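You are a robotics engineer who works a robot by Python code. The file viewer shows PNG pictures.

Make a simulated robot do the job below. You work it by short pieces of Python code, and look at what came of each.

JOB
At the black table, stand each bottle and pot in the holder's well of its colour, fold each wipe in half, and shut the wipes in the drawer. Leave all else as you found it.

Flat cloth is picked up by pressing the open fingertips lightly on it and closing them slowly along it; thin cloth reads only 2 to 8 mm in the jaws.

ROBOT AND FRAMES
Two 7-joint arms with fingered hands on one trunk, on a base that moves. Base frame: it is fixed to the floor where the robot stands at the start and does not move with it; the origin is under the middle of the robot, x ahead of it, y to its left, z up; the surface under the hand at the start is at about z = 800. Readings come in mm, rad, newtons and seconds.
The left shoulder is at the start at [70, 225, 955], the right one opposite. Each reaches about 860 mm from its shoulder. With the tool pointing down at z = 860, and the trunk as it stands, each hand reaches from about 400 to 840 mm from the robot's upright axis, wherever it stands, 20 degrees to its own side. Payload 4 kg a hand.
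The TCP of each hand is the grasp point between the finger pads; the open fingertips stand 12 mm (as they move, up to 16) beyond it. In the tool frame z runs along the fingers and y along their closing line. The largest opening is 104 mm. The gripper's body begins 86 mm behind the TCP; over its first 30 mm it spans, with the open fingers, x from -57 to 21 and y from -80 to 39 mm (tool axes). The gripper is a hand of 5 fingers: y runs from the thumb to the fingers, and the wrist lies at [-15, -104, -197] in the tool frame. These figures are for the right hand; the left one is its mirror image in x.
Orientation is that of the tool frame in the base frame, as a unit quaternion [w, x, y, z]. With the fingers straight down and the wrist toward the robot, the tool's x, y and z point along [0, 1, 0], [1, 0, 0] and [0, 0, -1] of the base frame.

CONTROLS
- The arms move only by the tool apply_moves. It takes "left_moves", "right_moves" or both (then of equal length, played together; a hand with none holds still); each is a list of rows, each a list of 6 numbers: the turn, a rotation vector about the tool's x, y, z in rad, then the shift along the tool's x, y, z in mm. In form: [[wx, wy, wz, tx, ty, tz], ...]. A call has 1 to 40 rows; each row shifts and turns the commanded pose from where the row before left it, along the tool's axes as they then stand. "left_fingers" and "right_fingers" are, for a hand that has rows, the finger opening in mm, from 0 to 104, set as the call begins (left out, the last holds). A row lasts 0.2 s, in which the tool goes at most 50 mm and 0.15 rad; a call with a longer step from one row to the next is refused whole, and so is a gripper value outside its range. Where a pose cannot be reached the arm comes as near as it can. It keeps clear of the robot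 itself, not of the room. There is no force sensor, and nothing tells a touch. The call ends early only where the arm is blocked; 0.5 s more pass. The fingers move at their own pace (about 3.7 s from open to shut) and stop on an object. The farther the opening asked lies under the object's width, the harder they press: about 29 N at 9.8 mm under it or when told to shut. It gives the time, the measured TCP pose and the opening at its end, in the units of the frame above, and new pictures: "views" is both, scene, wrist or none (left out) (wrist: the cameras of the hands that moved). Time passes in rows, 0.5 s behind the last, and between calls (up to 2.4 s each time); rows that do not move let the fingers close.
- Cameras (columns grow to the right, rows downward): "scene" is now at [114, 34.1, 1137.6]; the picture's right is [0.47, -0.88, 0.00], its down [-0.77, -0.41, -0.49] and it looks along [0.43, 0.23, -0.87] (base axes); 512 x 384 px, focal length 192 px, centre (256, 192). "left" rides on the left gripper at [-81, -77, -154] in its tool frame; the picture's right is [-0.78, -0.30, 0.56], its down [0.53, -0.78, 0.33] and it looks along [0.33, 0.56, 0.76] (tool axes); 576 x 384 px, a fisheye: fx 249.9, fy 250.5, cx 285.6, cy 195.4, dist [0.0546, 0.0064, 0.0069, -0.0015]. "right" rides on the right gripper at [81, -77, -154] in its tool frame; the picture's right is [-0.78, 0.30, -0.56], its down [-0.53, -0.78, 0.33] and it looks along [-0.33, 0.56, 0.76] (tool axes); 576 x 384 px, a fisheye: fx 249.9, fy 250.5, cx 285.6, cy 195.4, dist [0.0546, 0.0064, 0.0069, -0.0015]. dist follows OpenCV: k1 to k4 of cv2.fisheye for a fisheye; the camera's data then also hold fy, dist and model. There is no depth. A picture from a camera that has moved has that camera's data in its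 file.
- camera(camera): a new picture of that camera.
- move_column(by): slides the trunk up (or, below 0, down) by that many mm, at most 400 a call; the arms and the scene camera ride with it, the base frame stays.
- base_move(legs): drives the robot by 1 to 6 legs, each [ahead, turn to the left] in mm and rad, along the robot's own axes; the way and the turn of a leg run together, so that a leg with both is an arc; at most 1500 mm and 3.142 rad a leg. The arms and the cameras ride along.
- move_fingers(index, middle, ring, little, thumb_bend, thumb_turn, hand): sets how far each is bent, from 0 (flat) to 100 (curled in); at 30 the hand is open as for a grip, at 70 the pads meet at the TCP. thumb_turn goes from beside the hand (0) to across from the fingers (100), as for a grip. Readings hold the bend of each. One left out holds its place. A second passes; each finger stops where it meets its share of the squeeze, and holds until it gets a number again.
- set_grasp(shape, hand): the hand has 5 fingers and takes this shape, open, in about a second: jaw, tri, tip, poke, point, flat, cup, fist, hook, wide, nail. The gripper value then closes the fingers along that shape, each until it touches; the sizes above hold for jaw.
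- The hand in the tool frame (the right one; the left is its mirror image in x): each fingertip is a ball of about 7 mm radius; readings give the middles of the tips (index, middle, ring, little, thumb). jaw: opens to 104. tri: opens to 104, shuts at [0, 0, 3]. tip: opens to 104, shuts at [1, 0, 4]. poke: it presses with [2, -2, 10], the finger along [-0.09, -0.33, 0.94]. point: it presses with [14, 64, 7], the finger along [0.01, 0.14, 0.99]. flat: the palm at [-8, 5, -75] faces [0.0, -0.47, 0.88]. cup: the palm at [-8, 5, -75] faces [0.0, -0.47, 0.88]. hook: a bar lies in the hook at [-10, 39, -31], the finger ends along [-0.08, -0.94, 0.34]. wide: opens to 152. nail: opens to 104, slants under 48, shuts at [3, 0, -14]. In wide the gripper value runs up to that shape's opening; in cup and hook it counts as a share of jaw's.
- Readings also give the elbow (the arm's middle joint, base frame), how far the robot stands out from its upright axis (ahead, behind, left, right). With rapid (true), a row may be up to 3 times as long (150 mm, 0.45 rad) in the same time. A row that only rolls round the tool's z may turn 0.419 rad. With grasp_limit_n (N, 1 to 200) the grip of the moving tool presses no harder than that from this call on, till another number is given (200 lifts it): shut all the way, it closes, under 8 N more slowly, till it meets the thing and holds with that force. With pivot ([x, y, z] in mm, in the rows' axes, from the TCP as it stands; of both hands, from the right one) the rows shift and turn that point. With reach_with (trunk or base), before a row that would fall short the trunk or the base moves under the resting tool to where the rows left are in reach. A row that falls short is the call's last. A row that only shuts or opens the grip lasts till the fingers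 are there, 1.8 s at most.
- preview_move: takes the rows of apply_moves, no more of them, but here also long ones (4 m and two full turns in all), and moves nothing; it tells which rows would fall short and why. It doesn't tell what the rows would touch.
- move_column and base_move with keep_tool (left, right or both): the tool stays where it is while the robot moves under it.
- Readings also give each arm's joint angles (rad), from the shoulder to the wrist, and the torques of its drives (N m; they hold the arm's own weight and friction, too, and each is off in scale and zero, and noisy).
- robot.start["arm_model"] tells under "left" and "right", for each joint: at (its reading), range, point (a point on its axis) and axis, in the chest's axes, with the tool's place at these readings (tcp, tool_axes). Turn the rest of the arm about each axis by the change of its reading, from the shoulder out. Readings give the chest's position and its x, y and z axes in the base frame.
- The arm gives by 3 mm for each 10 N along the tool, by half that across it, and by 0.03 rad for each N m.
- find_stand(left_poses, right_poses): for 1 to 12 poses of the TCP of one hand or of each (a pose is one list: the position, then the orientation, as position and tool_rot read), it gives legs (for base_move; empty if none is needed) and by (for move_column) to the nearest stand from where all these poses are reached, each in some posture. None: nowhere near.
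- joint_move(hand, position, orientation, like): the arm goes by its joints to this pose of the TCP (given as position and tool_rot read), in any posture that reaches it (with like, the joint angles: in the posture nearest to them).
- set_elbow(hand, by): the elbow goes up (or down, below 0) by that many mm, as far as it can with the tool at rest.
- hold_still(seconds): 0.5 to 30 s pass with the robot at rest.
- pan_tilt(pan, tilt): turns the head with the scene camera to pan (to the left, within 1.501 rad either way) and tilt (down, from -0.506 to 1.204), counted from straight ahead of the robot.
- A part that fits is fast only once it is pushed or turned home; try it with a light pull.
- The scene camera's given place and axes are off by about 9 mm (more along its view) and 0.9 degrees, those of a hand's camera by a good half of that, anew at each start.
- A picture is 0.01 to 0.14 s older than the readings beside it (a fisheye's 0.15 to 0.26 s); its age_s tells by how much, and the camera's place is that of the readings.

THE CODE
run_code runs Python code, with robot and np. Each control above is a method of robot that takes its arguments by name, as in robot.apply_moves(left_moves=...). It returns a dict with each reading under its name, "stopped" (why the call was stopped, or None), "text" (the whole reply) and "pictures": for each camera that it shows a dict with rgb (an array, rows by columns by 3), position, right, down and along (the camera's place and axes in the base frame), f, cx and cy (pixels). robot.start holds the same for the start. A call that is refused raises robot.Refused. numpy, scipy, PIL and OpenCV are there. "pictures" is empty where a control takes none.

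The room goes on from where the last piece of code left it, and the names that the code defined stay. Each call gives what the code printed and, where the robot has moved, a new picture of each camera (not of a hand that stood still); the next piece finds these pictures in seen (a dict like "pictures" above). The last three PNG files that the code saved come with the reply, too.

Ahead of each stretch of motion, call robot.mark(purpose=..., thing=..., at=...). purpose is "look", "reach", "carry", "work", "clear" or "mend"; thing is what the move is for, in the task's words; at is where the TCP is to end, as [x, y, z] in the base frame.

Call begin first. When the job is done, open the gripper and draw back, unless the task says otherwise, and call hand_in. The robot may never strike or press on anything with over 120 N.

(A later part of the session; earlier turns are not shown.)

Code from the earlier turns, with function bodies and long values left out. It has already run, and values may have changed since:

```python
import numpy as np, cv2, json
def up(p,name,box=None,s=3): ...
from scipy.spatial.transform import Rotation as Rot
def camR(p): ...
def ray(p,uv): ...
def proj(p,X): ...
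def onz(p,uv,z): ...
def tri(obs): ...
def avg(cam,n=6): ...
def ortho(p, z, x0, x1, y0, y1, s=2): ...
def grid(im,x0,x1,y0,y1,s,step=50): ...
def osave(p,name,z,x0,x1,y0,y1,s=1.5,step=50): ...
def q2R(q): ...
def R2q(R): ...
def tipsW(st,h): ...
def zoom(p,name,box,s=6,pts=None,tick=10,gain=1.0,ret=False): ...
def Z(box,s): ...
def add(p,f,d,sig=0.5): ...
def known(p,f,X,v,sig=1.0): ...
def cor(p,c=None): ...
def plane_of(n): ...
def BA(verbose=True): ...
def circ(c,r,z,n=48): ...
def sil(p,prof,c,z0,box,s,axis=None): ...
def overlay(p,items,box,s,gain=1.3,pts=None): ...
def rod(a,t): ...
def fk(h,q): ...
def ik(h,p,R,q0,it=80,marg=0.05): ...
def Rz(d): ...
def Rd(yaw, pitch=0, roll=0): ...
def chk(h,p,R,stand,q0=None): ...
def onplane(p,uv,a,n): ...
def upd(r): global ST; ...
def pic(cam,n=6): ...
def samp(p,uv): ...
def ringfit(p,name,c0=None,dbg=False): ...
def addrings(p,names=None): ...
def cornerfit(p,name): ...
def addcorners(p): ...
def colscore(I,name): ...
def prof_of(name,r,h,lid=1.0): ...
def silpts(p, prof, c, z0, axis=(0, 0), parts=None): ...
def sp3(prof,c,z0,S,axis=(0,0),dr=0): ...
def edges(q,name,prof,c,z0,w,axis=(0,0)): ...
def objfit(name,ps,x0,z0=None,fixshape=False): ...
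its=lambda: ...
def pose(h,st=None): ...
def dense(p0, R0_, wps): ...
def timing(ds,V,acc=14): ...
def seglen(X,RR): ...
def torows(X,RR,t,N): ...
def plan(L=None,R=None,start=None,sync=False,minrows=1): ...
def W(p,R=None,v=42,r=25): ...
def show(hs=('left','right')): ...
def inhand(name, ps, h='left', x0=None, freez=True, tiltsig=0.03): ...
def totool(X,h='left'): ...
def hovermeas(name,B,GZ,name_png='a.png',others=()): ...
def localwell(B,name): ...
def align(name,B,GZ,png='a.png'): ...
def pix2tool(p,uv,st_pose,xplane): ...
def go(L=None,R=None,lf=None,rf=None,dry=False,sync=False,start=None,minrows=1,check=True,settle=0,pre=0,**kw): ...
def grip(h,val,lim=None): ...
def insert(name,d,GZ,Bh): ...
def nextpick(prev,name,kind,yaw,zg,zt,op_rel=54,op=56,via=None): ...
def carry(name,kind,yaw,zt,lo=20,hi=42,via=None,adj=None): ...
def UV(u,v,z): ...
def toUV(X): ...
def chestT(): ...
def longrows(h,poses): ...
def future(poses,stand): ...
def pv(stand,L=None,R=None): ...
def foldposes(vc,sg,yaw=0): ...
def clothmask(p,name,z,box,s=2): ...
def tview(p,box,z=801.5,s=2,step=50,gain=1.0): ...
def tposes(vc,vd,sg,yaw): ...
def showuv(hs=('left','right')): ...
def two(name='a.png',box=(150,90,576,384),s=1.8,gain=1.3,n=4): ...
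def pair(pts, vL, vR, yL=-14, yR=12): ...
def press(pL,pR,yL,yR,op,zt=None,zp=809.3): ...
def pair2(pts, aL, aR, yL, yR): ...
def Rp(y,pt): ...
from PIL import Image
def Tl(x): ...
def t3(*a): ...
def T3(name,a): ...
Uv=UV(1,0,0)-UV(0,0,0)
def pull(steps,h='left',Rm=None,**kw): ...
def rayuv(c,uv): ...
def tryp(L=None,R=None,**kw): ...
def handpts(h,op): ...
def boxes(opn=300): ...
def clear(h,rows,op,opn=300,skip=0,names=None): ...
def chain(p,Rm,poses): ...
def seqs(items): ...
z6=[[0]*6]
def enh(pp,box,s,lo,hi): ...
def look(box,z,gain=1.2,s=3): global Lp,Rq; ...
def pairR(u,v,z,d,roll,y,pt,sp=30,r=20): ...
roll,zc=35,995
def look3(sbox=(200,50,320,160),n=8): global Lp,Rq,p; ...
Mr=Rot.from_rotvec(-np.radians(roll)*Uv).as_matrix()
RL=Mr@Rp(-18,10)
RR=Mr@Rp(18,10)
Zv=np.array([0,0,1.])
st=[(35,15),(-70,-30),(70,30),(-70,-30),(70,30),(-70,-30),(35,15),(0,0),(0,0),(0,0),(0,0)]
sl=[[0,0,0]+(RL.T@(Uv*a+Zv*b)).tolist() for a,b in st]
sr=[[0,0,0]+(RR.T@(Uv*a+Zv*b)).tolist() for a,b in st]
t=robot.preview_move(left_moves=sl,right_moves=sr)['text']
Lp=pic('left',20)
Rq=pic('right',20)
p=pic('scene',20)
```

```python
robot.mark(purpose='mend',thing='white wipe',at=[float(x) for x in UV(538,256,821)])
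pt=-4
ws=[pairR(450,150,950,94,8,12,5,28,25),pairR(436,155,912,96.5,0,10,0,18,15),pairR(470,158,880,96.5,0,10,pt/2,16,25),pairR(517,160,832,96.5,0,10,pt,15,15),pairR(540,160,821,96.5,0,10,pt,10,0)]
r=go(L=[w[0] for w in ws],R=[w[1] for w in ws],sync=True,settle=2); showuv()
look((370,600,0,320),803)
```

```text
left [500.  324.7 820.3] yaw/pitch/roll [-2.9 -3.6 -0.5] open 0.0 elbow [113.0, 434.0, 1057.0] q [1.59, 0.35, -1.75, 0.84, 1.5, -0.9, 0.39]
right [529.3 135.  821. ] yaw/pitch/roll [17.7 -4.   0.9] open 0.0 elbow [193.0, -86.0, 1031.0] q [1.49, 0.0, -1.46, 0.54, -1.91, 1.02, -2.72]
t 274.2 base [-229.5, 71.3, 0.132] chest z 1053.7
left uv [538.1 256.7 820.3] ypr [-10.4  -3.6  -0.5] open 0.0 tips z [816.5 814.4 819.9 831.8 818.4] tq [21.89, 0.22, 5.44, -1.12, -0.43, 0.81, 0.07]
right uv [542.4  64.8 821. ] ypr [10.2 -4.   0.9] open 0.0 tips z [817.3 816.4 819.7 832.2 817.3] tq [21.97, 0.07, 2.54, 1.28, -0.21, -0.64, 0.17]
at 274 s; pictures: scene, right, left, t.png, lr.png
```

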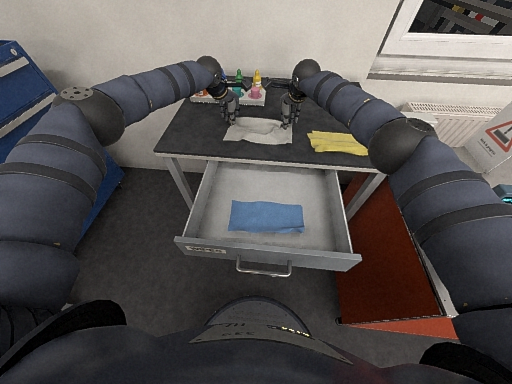

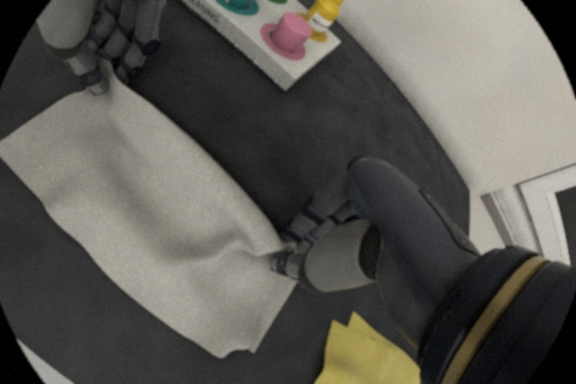

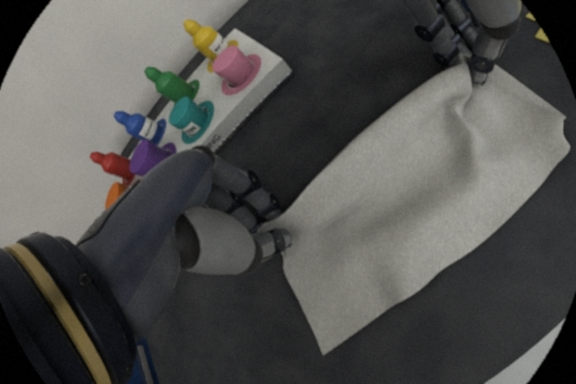

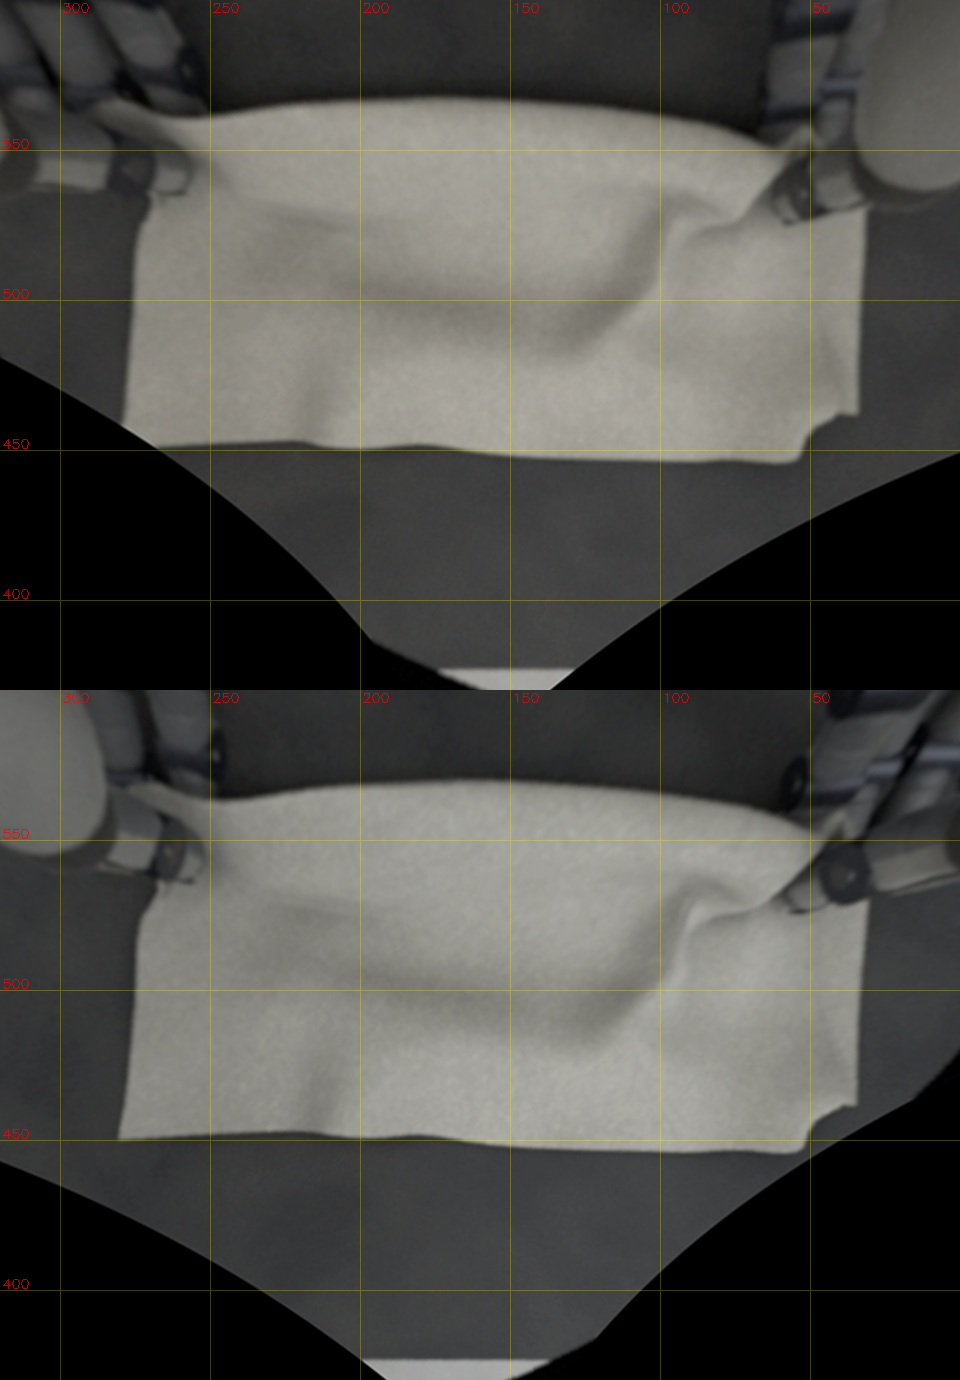

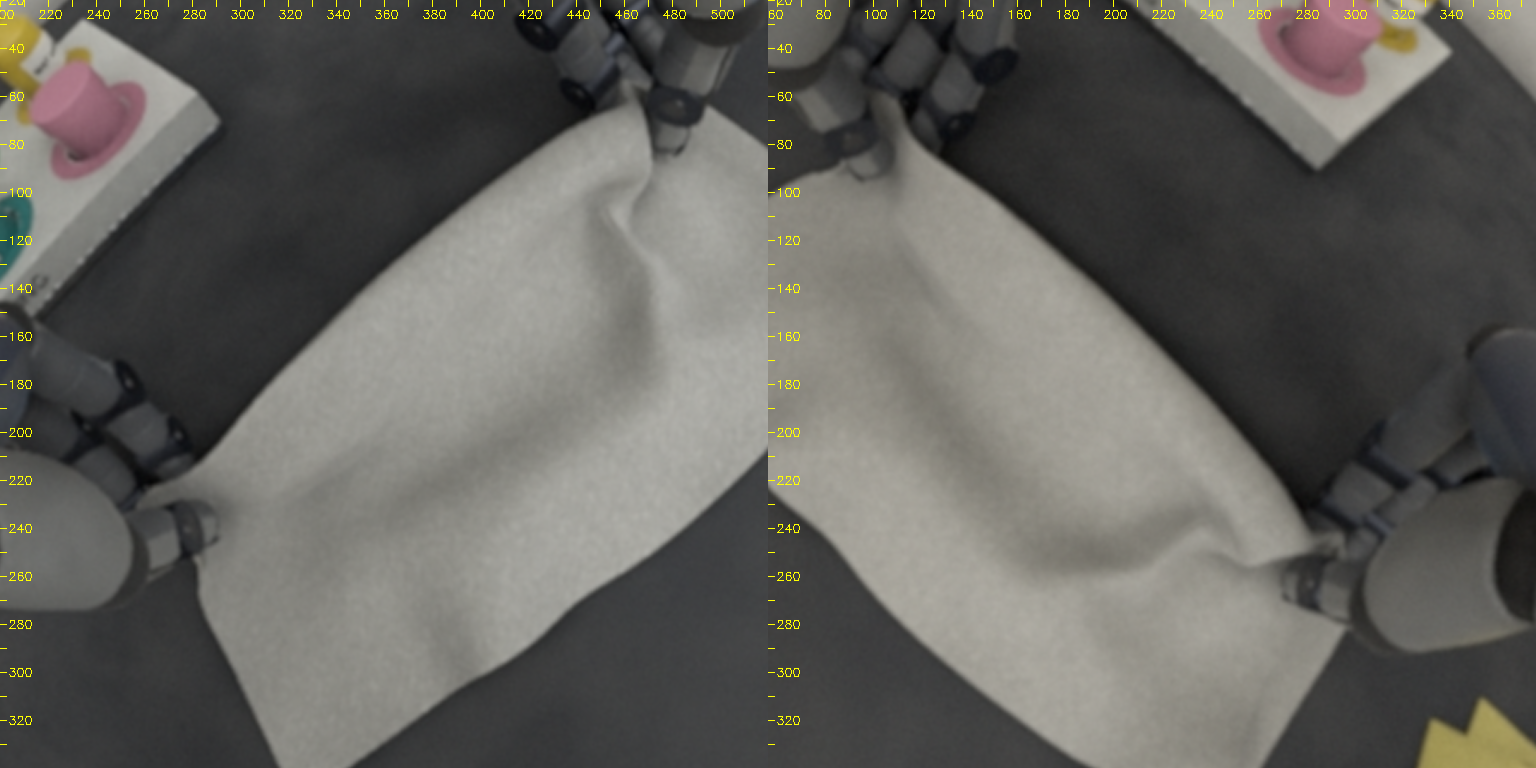

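```python
robot.mark(purpose='mend',thing='white wipe',at=[float(x) for x in UV(487,260,832)])
L=[W(UV(538,257,828),Rp(-10,-4),v=3,r=0),W(UV(536,257,856),Rp(-10,-2),v=12,r=14),W(UV(492,260,852),Rp(-10,1),v=20,r=12),W(UV(487,260,834),Rp(-10,1),v=14,r=0)]
R=[W(UV(542,65,828),Rp(10,-4),v=3,r=0),W(UV(540,65,856),Rp(10,-2),v=12,r=14),W(UV(505,60,852),Rp(10,1),v=20,r=12),W(UV(502,59,834),Rp(10,1),v=14,r=0)]
r=go(L=L,R=R,sync=True,pre=2,lf=50,rf=50,settle=2); showuv()
look((400,630,0,320),803)
```

```text
left [449.2 321.2 834.7] yaw/pitch/roll [-2.3  0.3  0.2] open 49.3 elbow [79.0, 491.0, 1087.0] q [1.7, 0.55, -1.87, 1.29, 1.31, -0.85, 0.74]
right [490.2 123.9 833.4] yaw/pitch/roll [17.1  0.8 -0.1] open 48.8 elbow [198.0, -164.0, 1036.0] q [1.51, 0.24, -1.54, 1.08, -2.08, 1.05, -2.35]
t 277.9 base [-229.5, 71.3, 0.132] chest z 1054.6
left uv [487.3 259.8 834.7] ypr [-9.8  0.3  0.2] open 49.3 tips z [830.9 831.2 835.  847.4 831.7] tq [19.07, -0.82, 7.53, -1.81, -0.51, 0.64, -0.03]
right uv [502.2  58.9 833.4] ypr [ 9.6  0.8 -0.1] open 48.8 tips z [829.5 830.2 834.1 846.6 829.6] tq [20.67, 0.35, 5.53, 0.67, -0.37, -0.59, 0.12]
at 278 s; pictures: scene, right, left, t.png, lr.png
```

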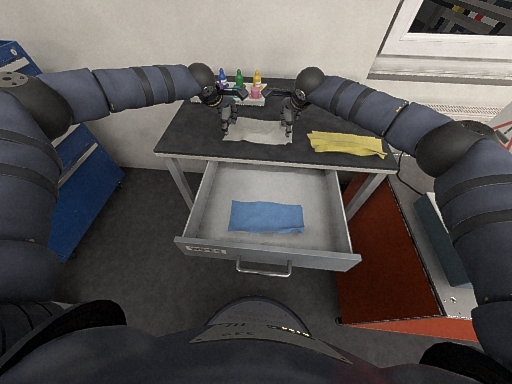

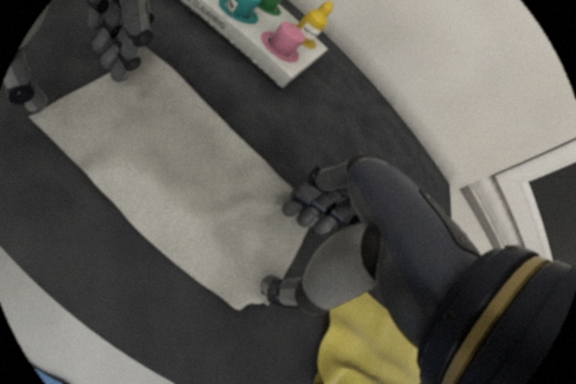

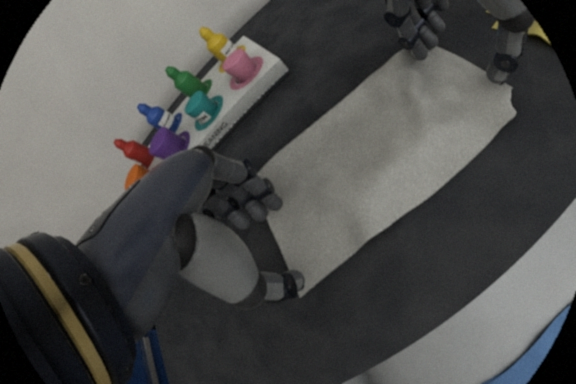

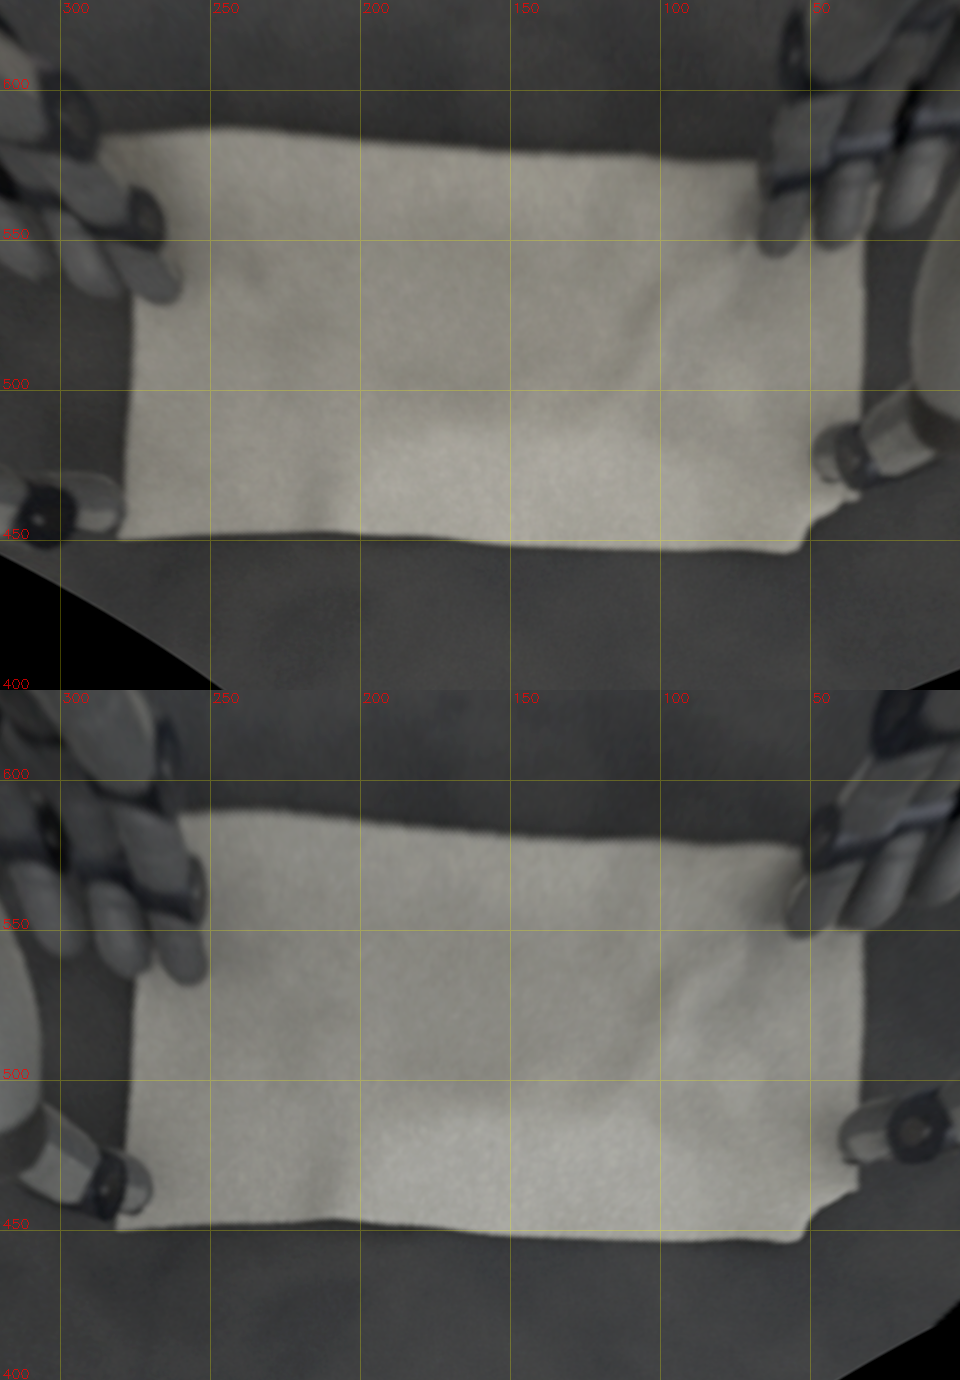

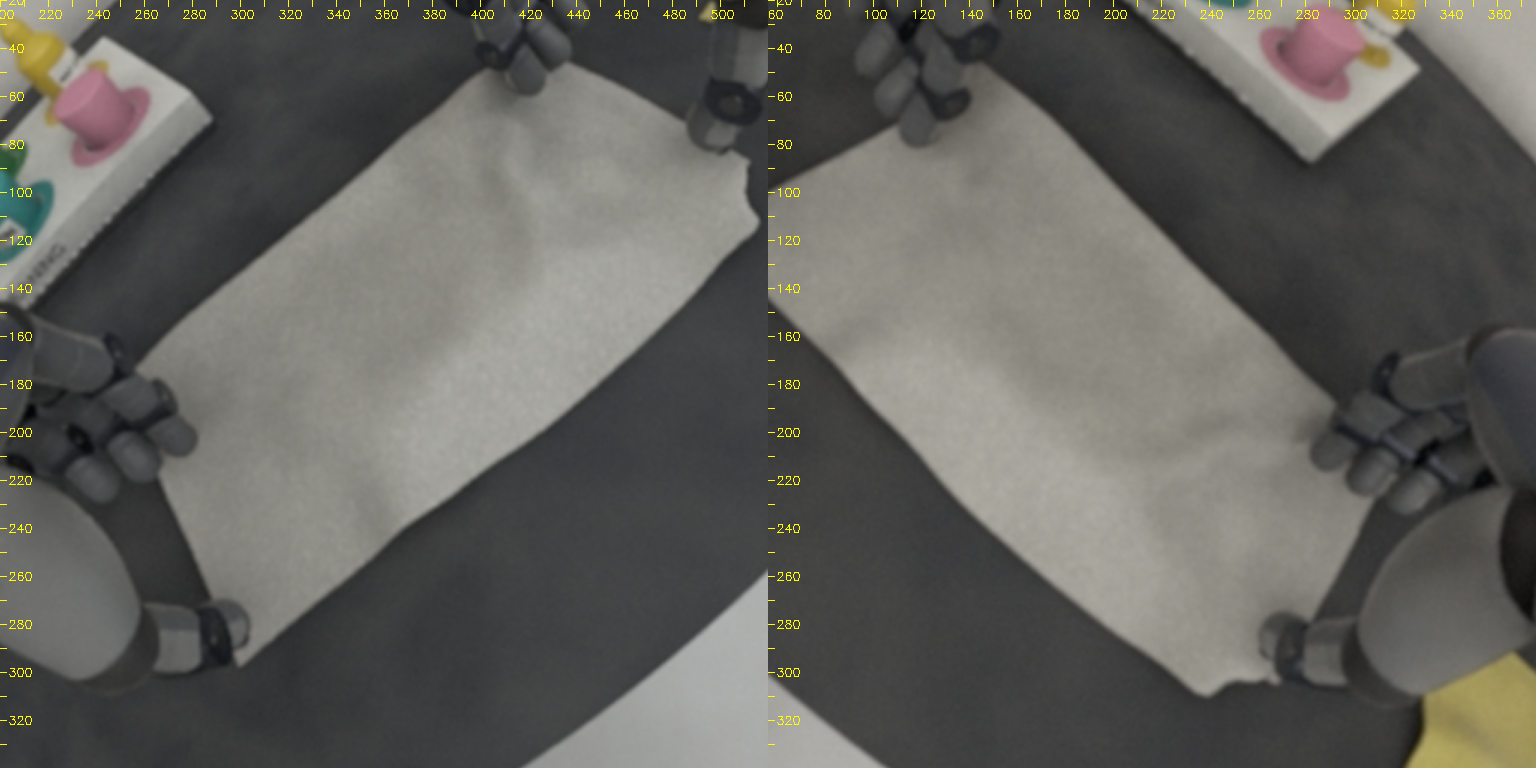

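```python
robot.mark(purpose='mend',thing='white wipe',at=[float(x) for x in UV(492,256,811)])
go(L=[W(UV(492,256,822),Rp(-10,1),v=11,r=3),W(UV(492,256,809.6),Rp(-10,1),v=7,r=0)],R=[W(UV(504,58,822),Rp(10,1),v=11,r=3),W(UV(504,58,810),Rp(10,1),v=7,r=0)],sync=True)
showuv()
r=upd(robot.apply_moves(left_moves=z6*13,right_moves=z6*13,left_fingers=0,right_fingers=0,grasp_limit_n=15)); print(r['stopped'])
showuv()
look((400,630,0,320),803)
```

```text
left [454.2 318.1 813.2] yaw/pitch/roll [-2.3  1.4  0.1] open 49.7 elbow [83.0, 486.0, 1075.0] q [1.65, 0.53, -1.88, 1.27, 1.26, -0.8, 0.77]
right [491.2 123.9 814.1] yaw/pitch/roll [17.7  1.2 -0.1] open 49.0 elbow [197.0, -163.0, 1021.0] q [1.46, 0.24, -1.52, 1.06, -2.12, 1.02, -2.37]
t 279.2 base [-229.5, 71.3, 0.132] chest z 1056.2
left uv [491.8 256.1 813.2] ypr [-9.8  1.4  0.1] open 49.7 tips z [809.9 810.3 814.  826.5 809.4] tq [17.02, -1.02, 5.7, -1.38, -0.14, 0.2, -0.04]
right uv [503.2  58.7 814.1] ypr [10.2  1.2 -0.1] open 49.0 tips z [810.5 811.1 815.1 827.5 810.1] tq [17.36, -0.28, 3.91, 0.64, -0.09, -0.16, 0.06]
None
left uv [491.8 255.4 812.7] ypr [-9.8  1.4  0.1] open 0.5 tips z [810.3 809.6 813.3 824.8 810.6] tq [17.69, 0.2, 5.63, -1.48, -0.55, 0.19, 0.02]
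right uv [503.5  58.7 813.5] ypr [10.3  1.3 -0.2] open 0.0 tips z [811.9 810.1 813.7 825.8 810.9] tq [17.12, -0.22, 3.78, 0.84, -0.2, -0.29, 0.17]
at 283 s; pictures: scene, right, left, t.png, lr.png
```

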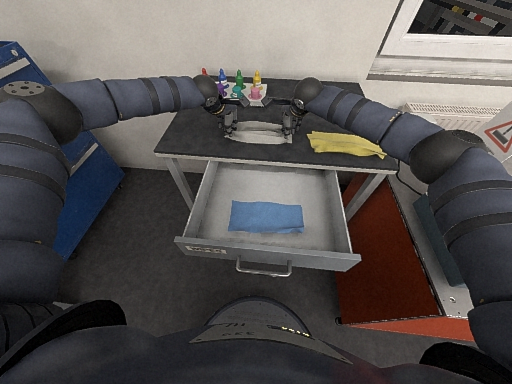

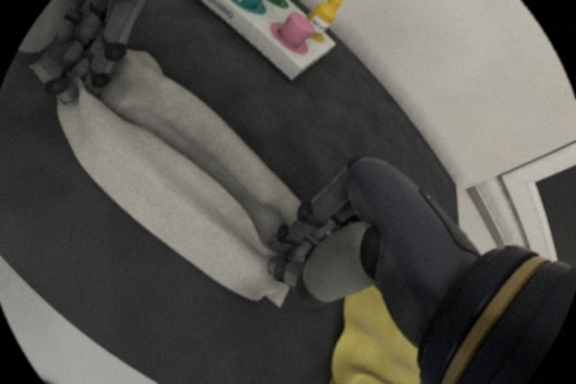

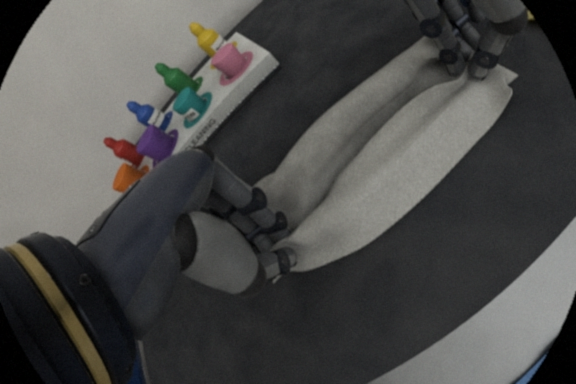

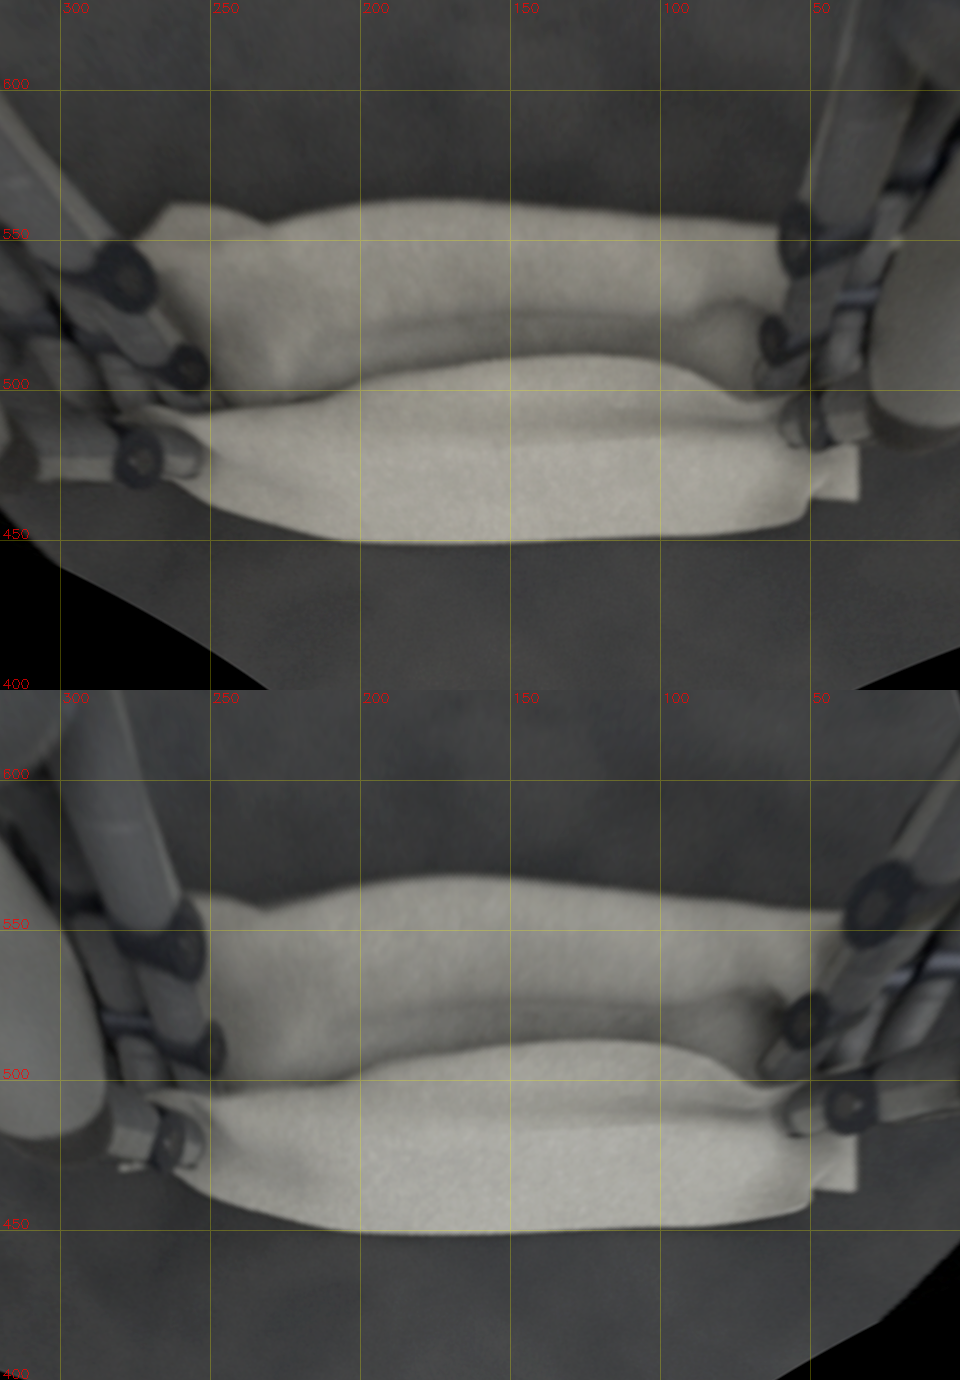

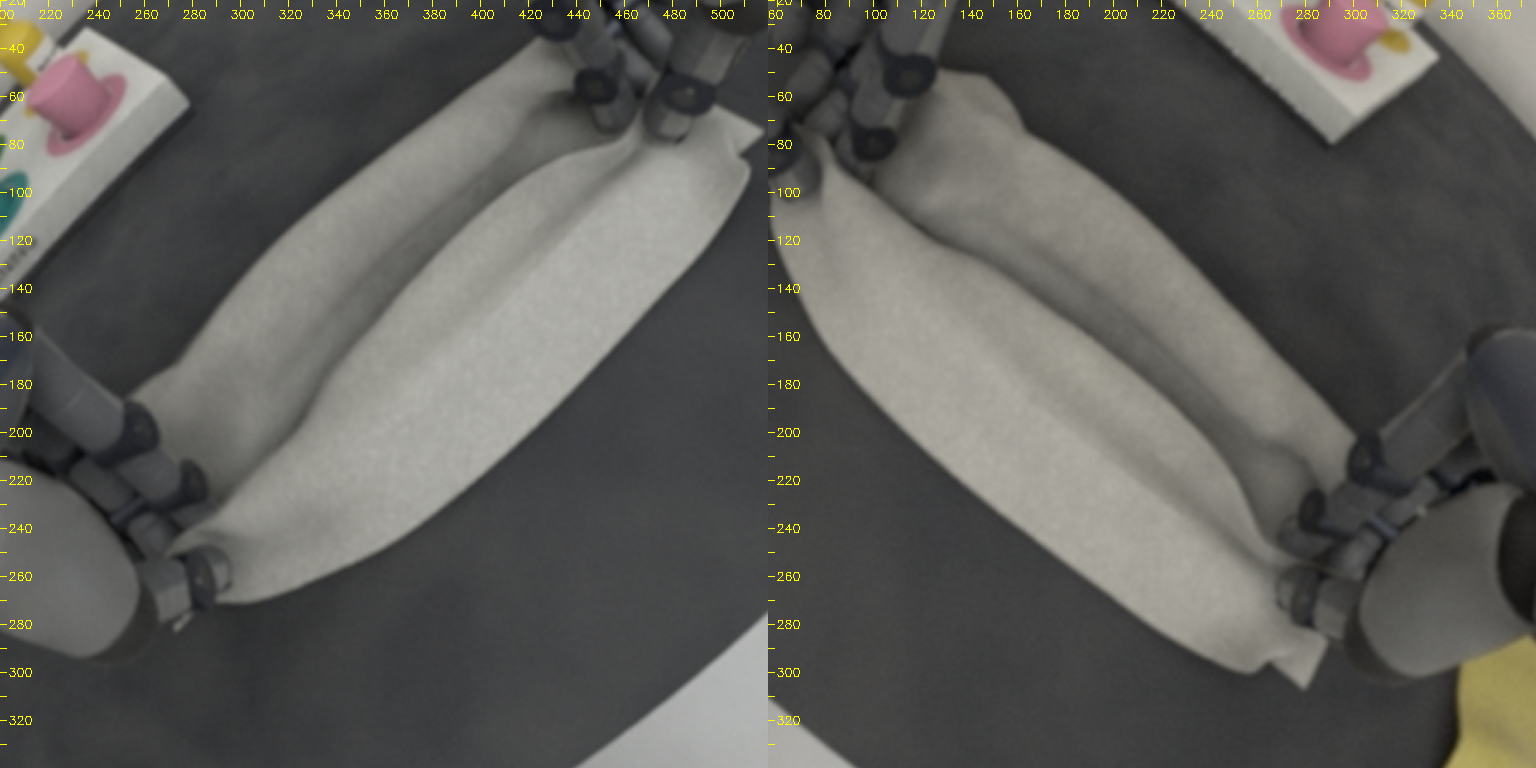

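```python
robot.mark(purpose='mend',thing='white wipe',at=[float(x) for x in UV(545,252,1035)])
L=[W(UV(494,256,830),Rp(-10,1),v=8,r=6),W(UV(520,254,900),Rp(-10,5),v=20,r=30),W(UV(545,252,1035),Rp(-10,12),v=26,r=0)]
R=[W(UV(504,59,830),Rp(10,1),v=8,r=6),W(UV(525,58,900),Rp(10,5),v=20,r=30),W(UV(548,57,1035),Rp(10,12),v=26,r=0)]
r=go(L=L,R=R,sync=True,settle=3); showuv()
look3((200,50,320,160))
```

```text
left [ 508.4  321.8 1032.4] yaw/pitch/roll [-3.2 11.8  2.3] open 0.0 elbow [84.0, 457.0, 1154.0] q [1.91, 0.44, -1.73, 1.03, 1.43, -0.96, 0.51]
right [ 536.6  127.7 1031.5] yaw/pitch/roll [17.9 11.7 -2.3] open 0.0 elbow [192.0, -136.0, 1123.0] q [1.77, 0.15, -1.42, 0.86, -2.02, 1.12, -2.56]
t 286.0 base [-229.5, 71.3, 0.132] chest z 1054.6
left uv [ 546.1  252.7 1032.4] ypr [-10.7  11.8   2.3] open 0.0 tips z [1028.5 1029.5 1033.8 1046.  1027.1] tq [19.77, -0.31, 6.67, -2.03, -0.53, 0.88, 0.04]
right uv [ 548.7   56.6 1031.5] ypr [10.4 11.7 -2.3] open 0.0 tips z [1028.9 1028.4 1032.8 1045.5 1026.1] tq [20.48, 0.8, 4.67, 0.69, -0.47, -0.77, 0.14]
at 288 s; pictures: scene, right, left, lr.png, s.png
```

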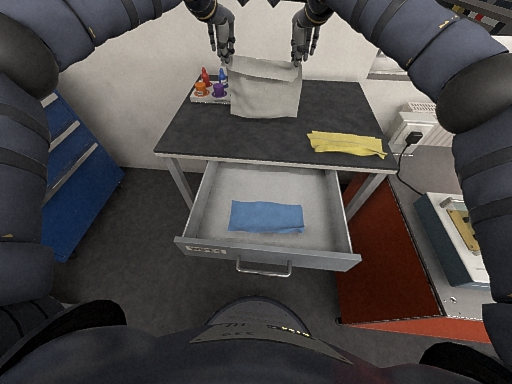

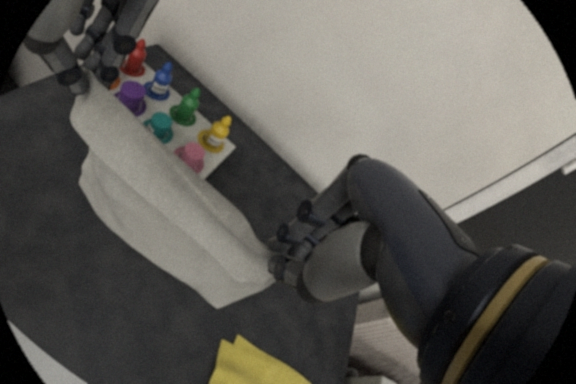

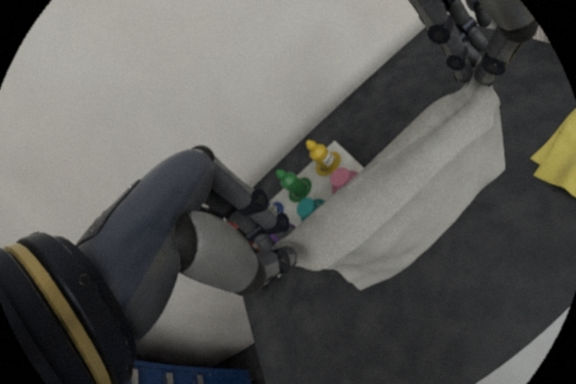

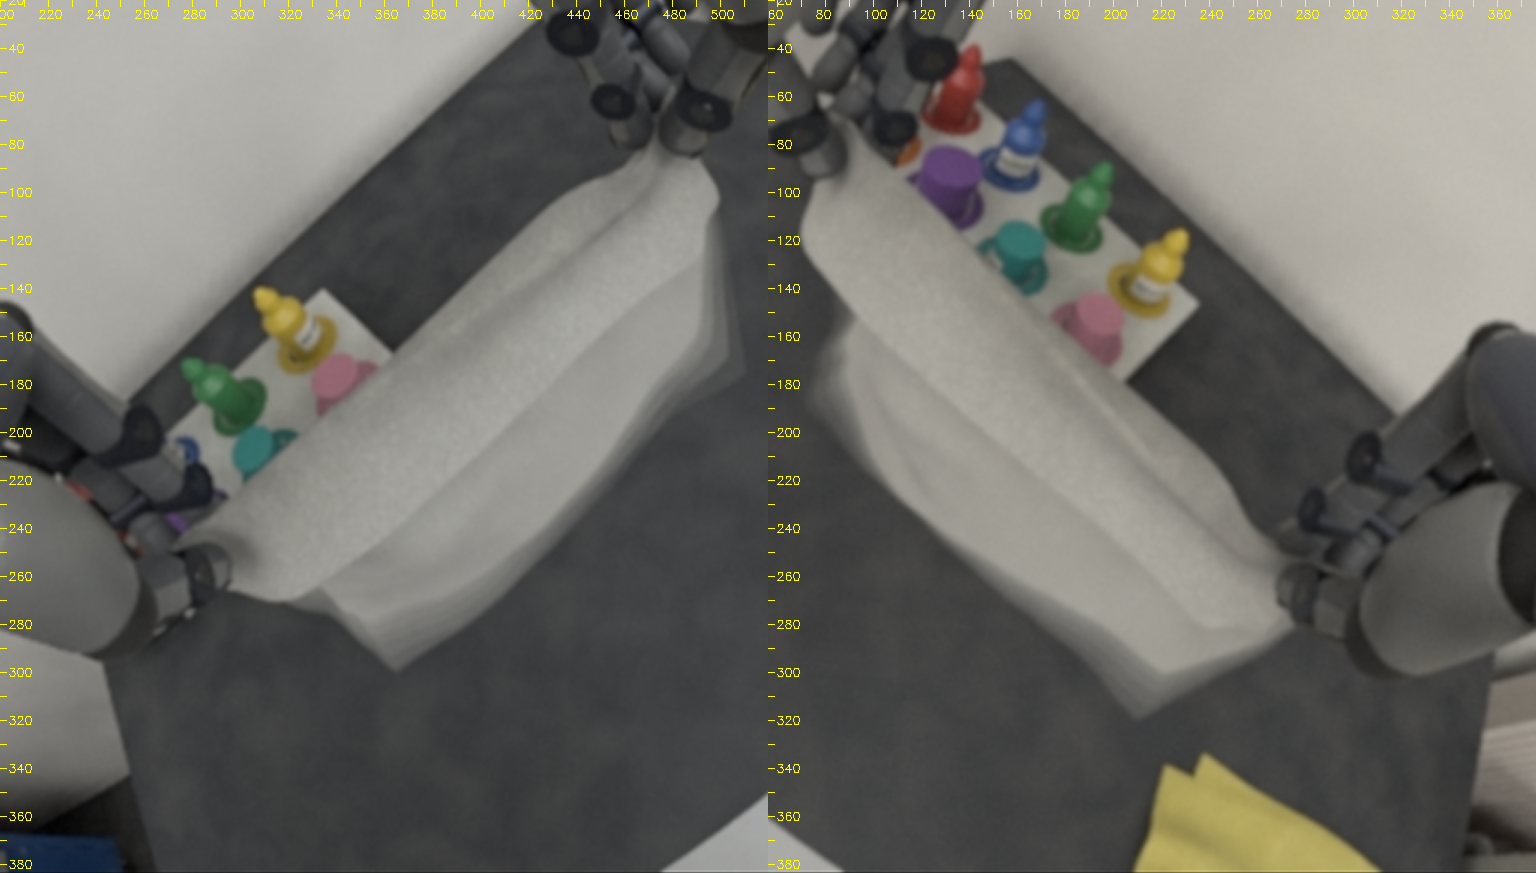

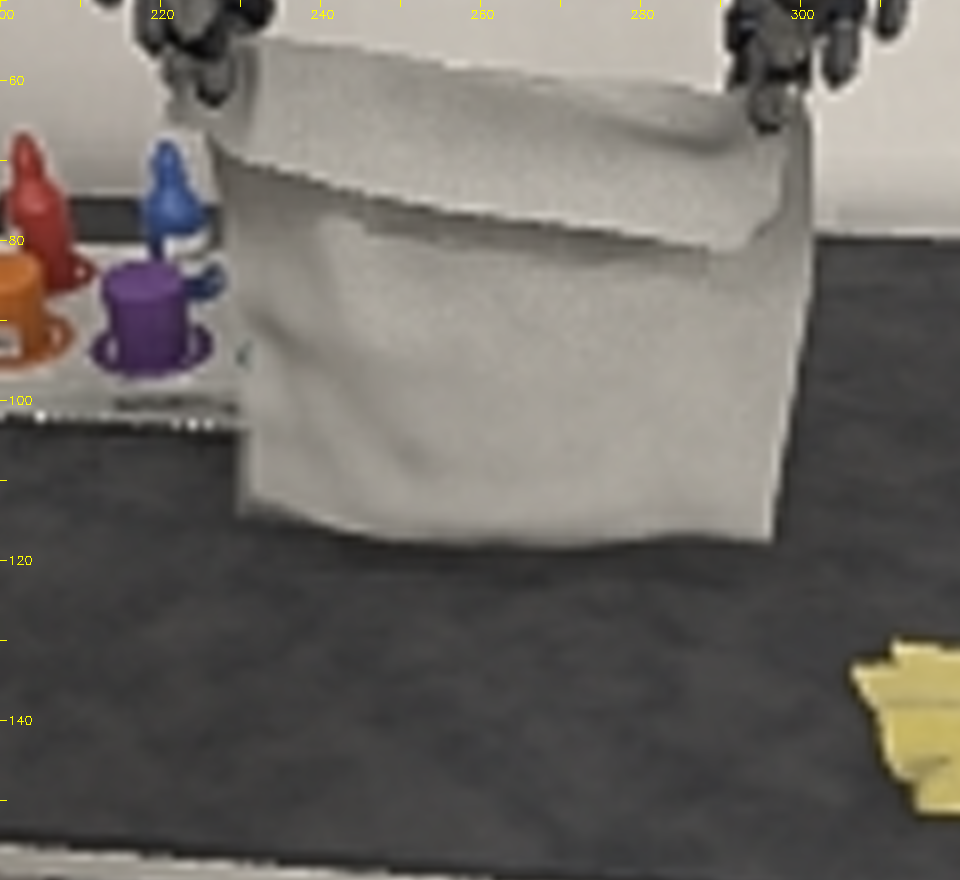

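```python
Lp=pic('left',12); Rq=pic('right',12); p=pic('scene',12)
Image.fromarray(enh(p,(215,45,310,125),11,70,190)).save('s.png')
Image.fromarray(enh(Lp,(410,55,530,200),6.5,50,180)).save('l.png')
Image.fromarray(enh(Rq,(190,205,310,325),7,50,180)).save('r.png')
```

```text
at 293 s; pictures: s.png, l.png, r.png
```

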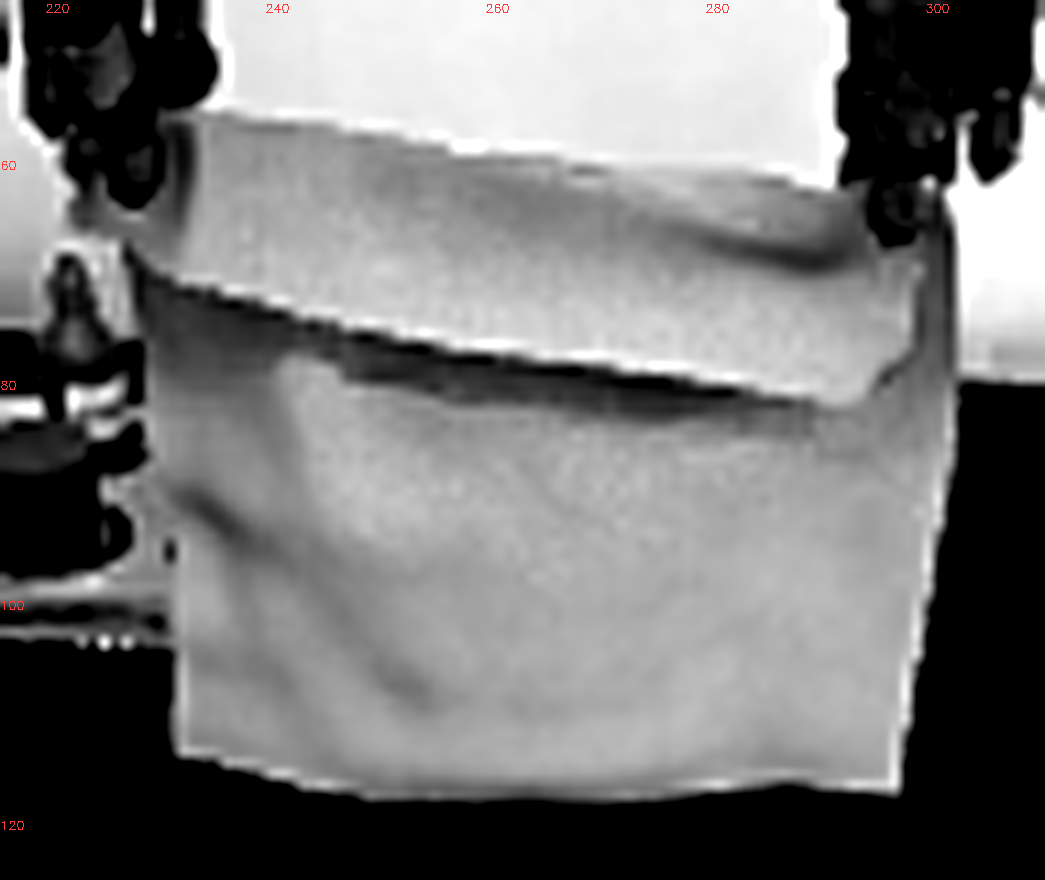

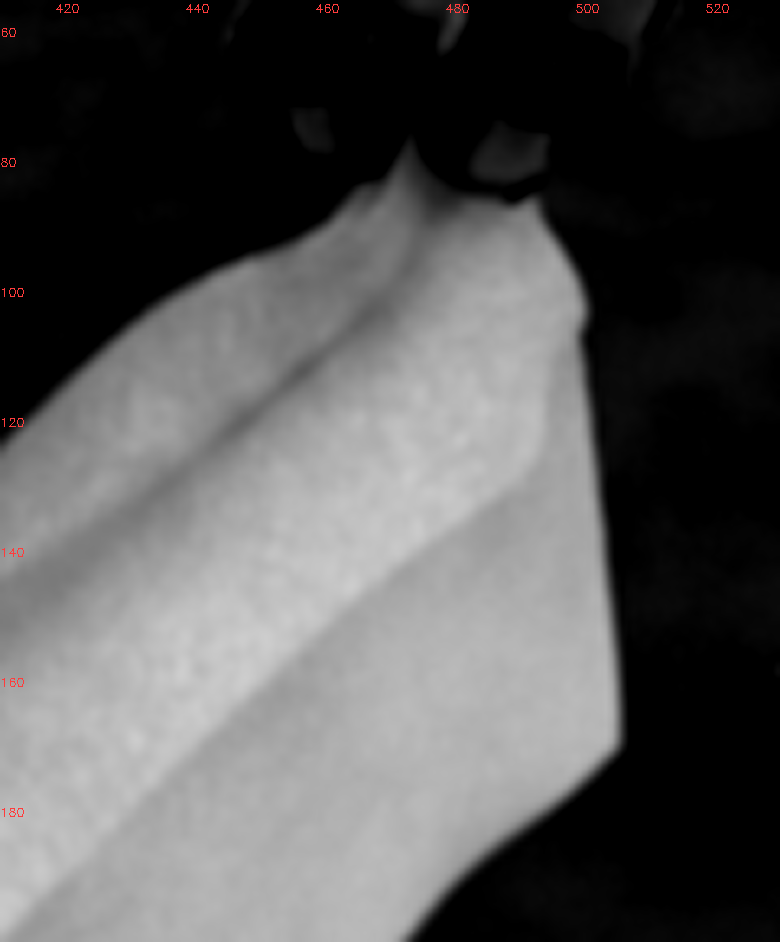

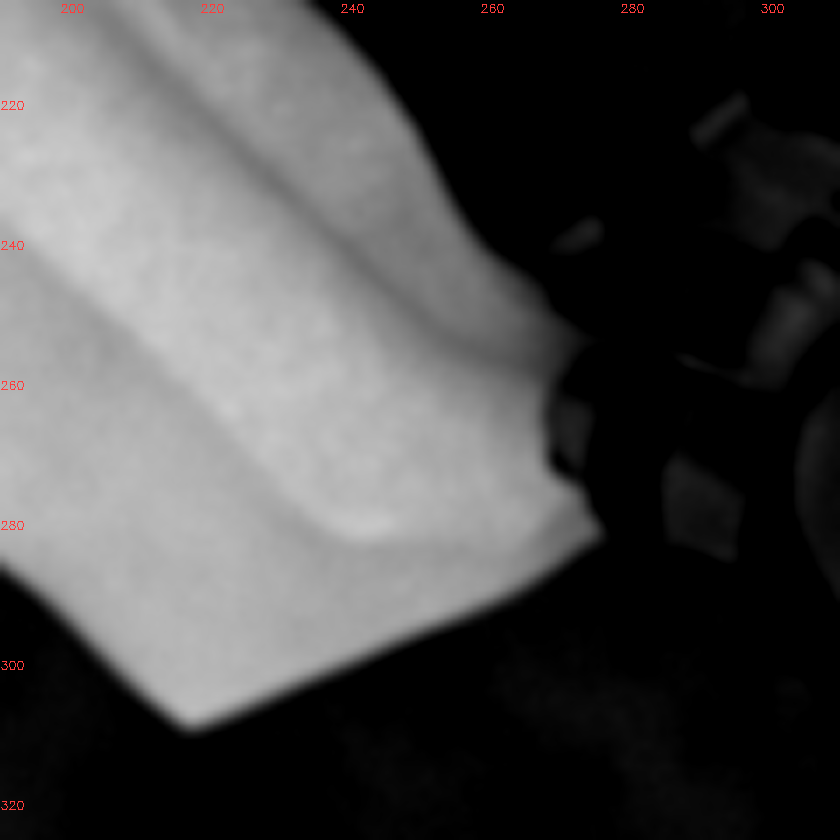

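```python
Image.fromarray(enh(Lp,(260,215,420,315),6,50,180)).save('l.png')
Image.fromarray(enh(Rq,(55,60,190,260),5,50,180)).save('r.png')
cl,cr,cs=cor(Lp),cor(Rq),cor(p)
T3('lowR',[(cl,(505.3,170)),(cr,(217,309)),(cs,(296.5,117))])
T3('hemR',[(cl,(492,126)),(cr,(238,281)),(cs,(293,81))])
```

```text
lowR [537.9  23.2 854.5] [[-0.1, -0.5], [-0.1, 0.3], [-0.1, 0.1]]
hemR [527.7  57.6 977.3] [[0.5, -2.2], [1.0, 0.5], [-0.9, 0.6]]
at 293 s; pictures: l.png, r.png
```

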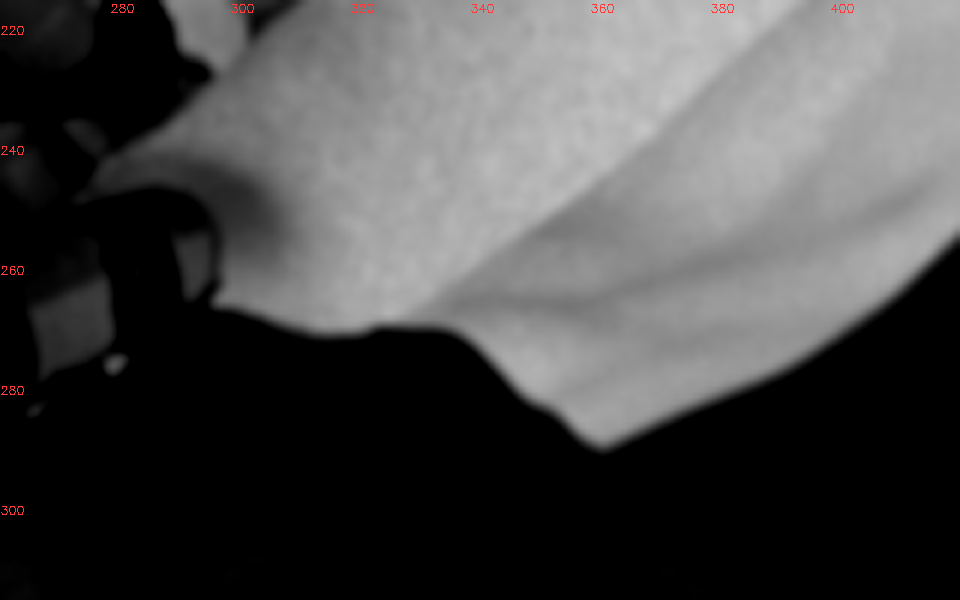

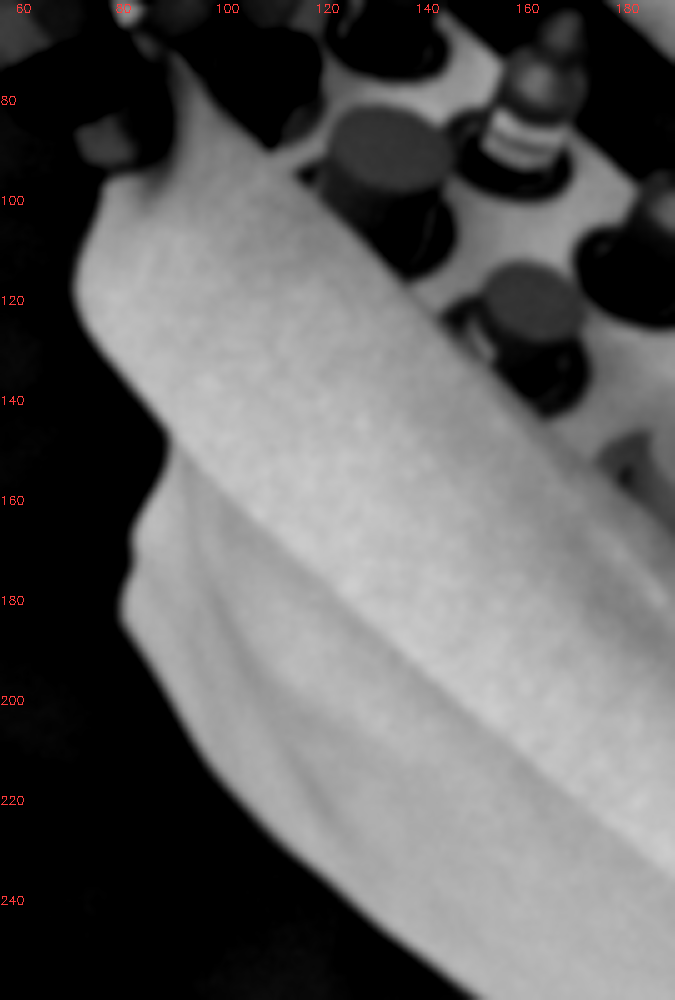

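```python
a=T3('lowL',[(cl,(360,290)),(cr,(79.5,184)),(cs,(231,113.5))])
b=T3('lowR',[(cl,(505.3,170)),(cr,(217,309)),(cs,(296.5,117))])
print(np.linalg.norm(a-b))
T3('hemL',[(cl,(279,276)),(cs,(221.5,65))])
```

```text
lowL [550.5 265.  845.5] [[0.9, -0.7], [0.3, 0.5], [-0.6, -0.2]]
lowR [537.9  23.2 854.5] [[-0.1, -0.5], [-0.1, 0.3], [-0.1, 0.1]]
242.28968130420844
hemL [ 532.4  272.7 1012.1] [[1.8, -0.8], [-0.5, -0.3]]
at 293 s; pictures: none, as the robot has not moved
```

```python
aL=(-1,252.5); aR=(1,57)
path=[(588,1005,16,0,18,15),(572,972,14,0,20,20),(490,900,2,0,22,40),(404,861,-14,0,20,12),(396,822,-14,0,12,0)]
kw=pair2(path,aL,aR,-10,10)
print(tryp(**kw,sync=True))
```

```text
(19, 'every row is in reach')
at 296 s; pictures: scene
```

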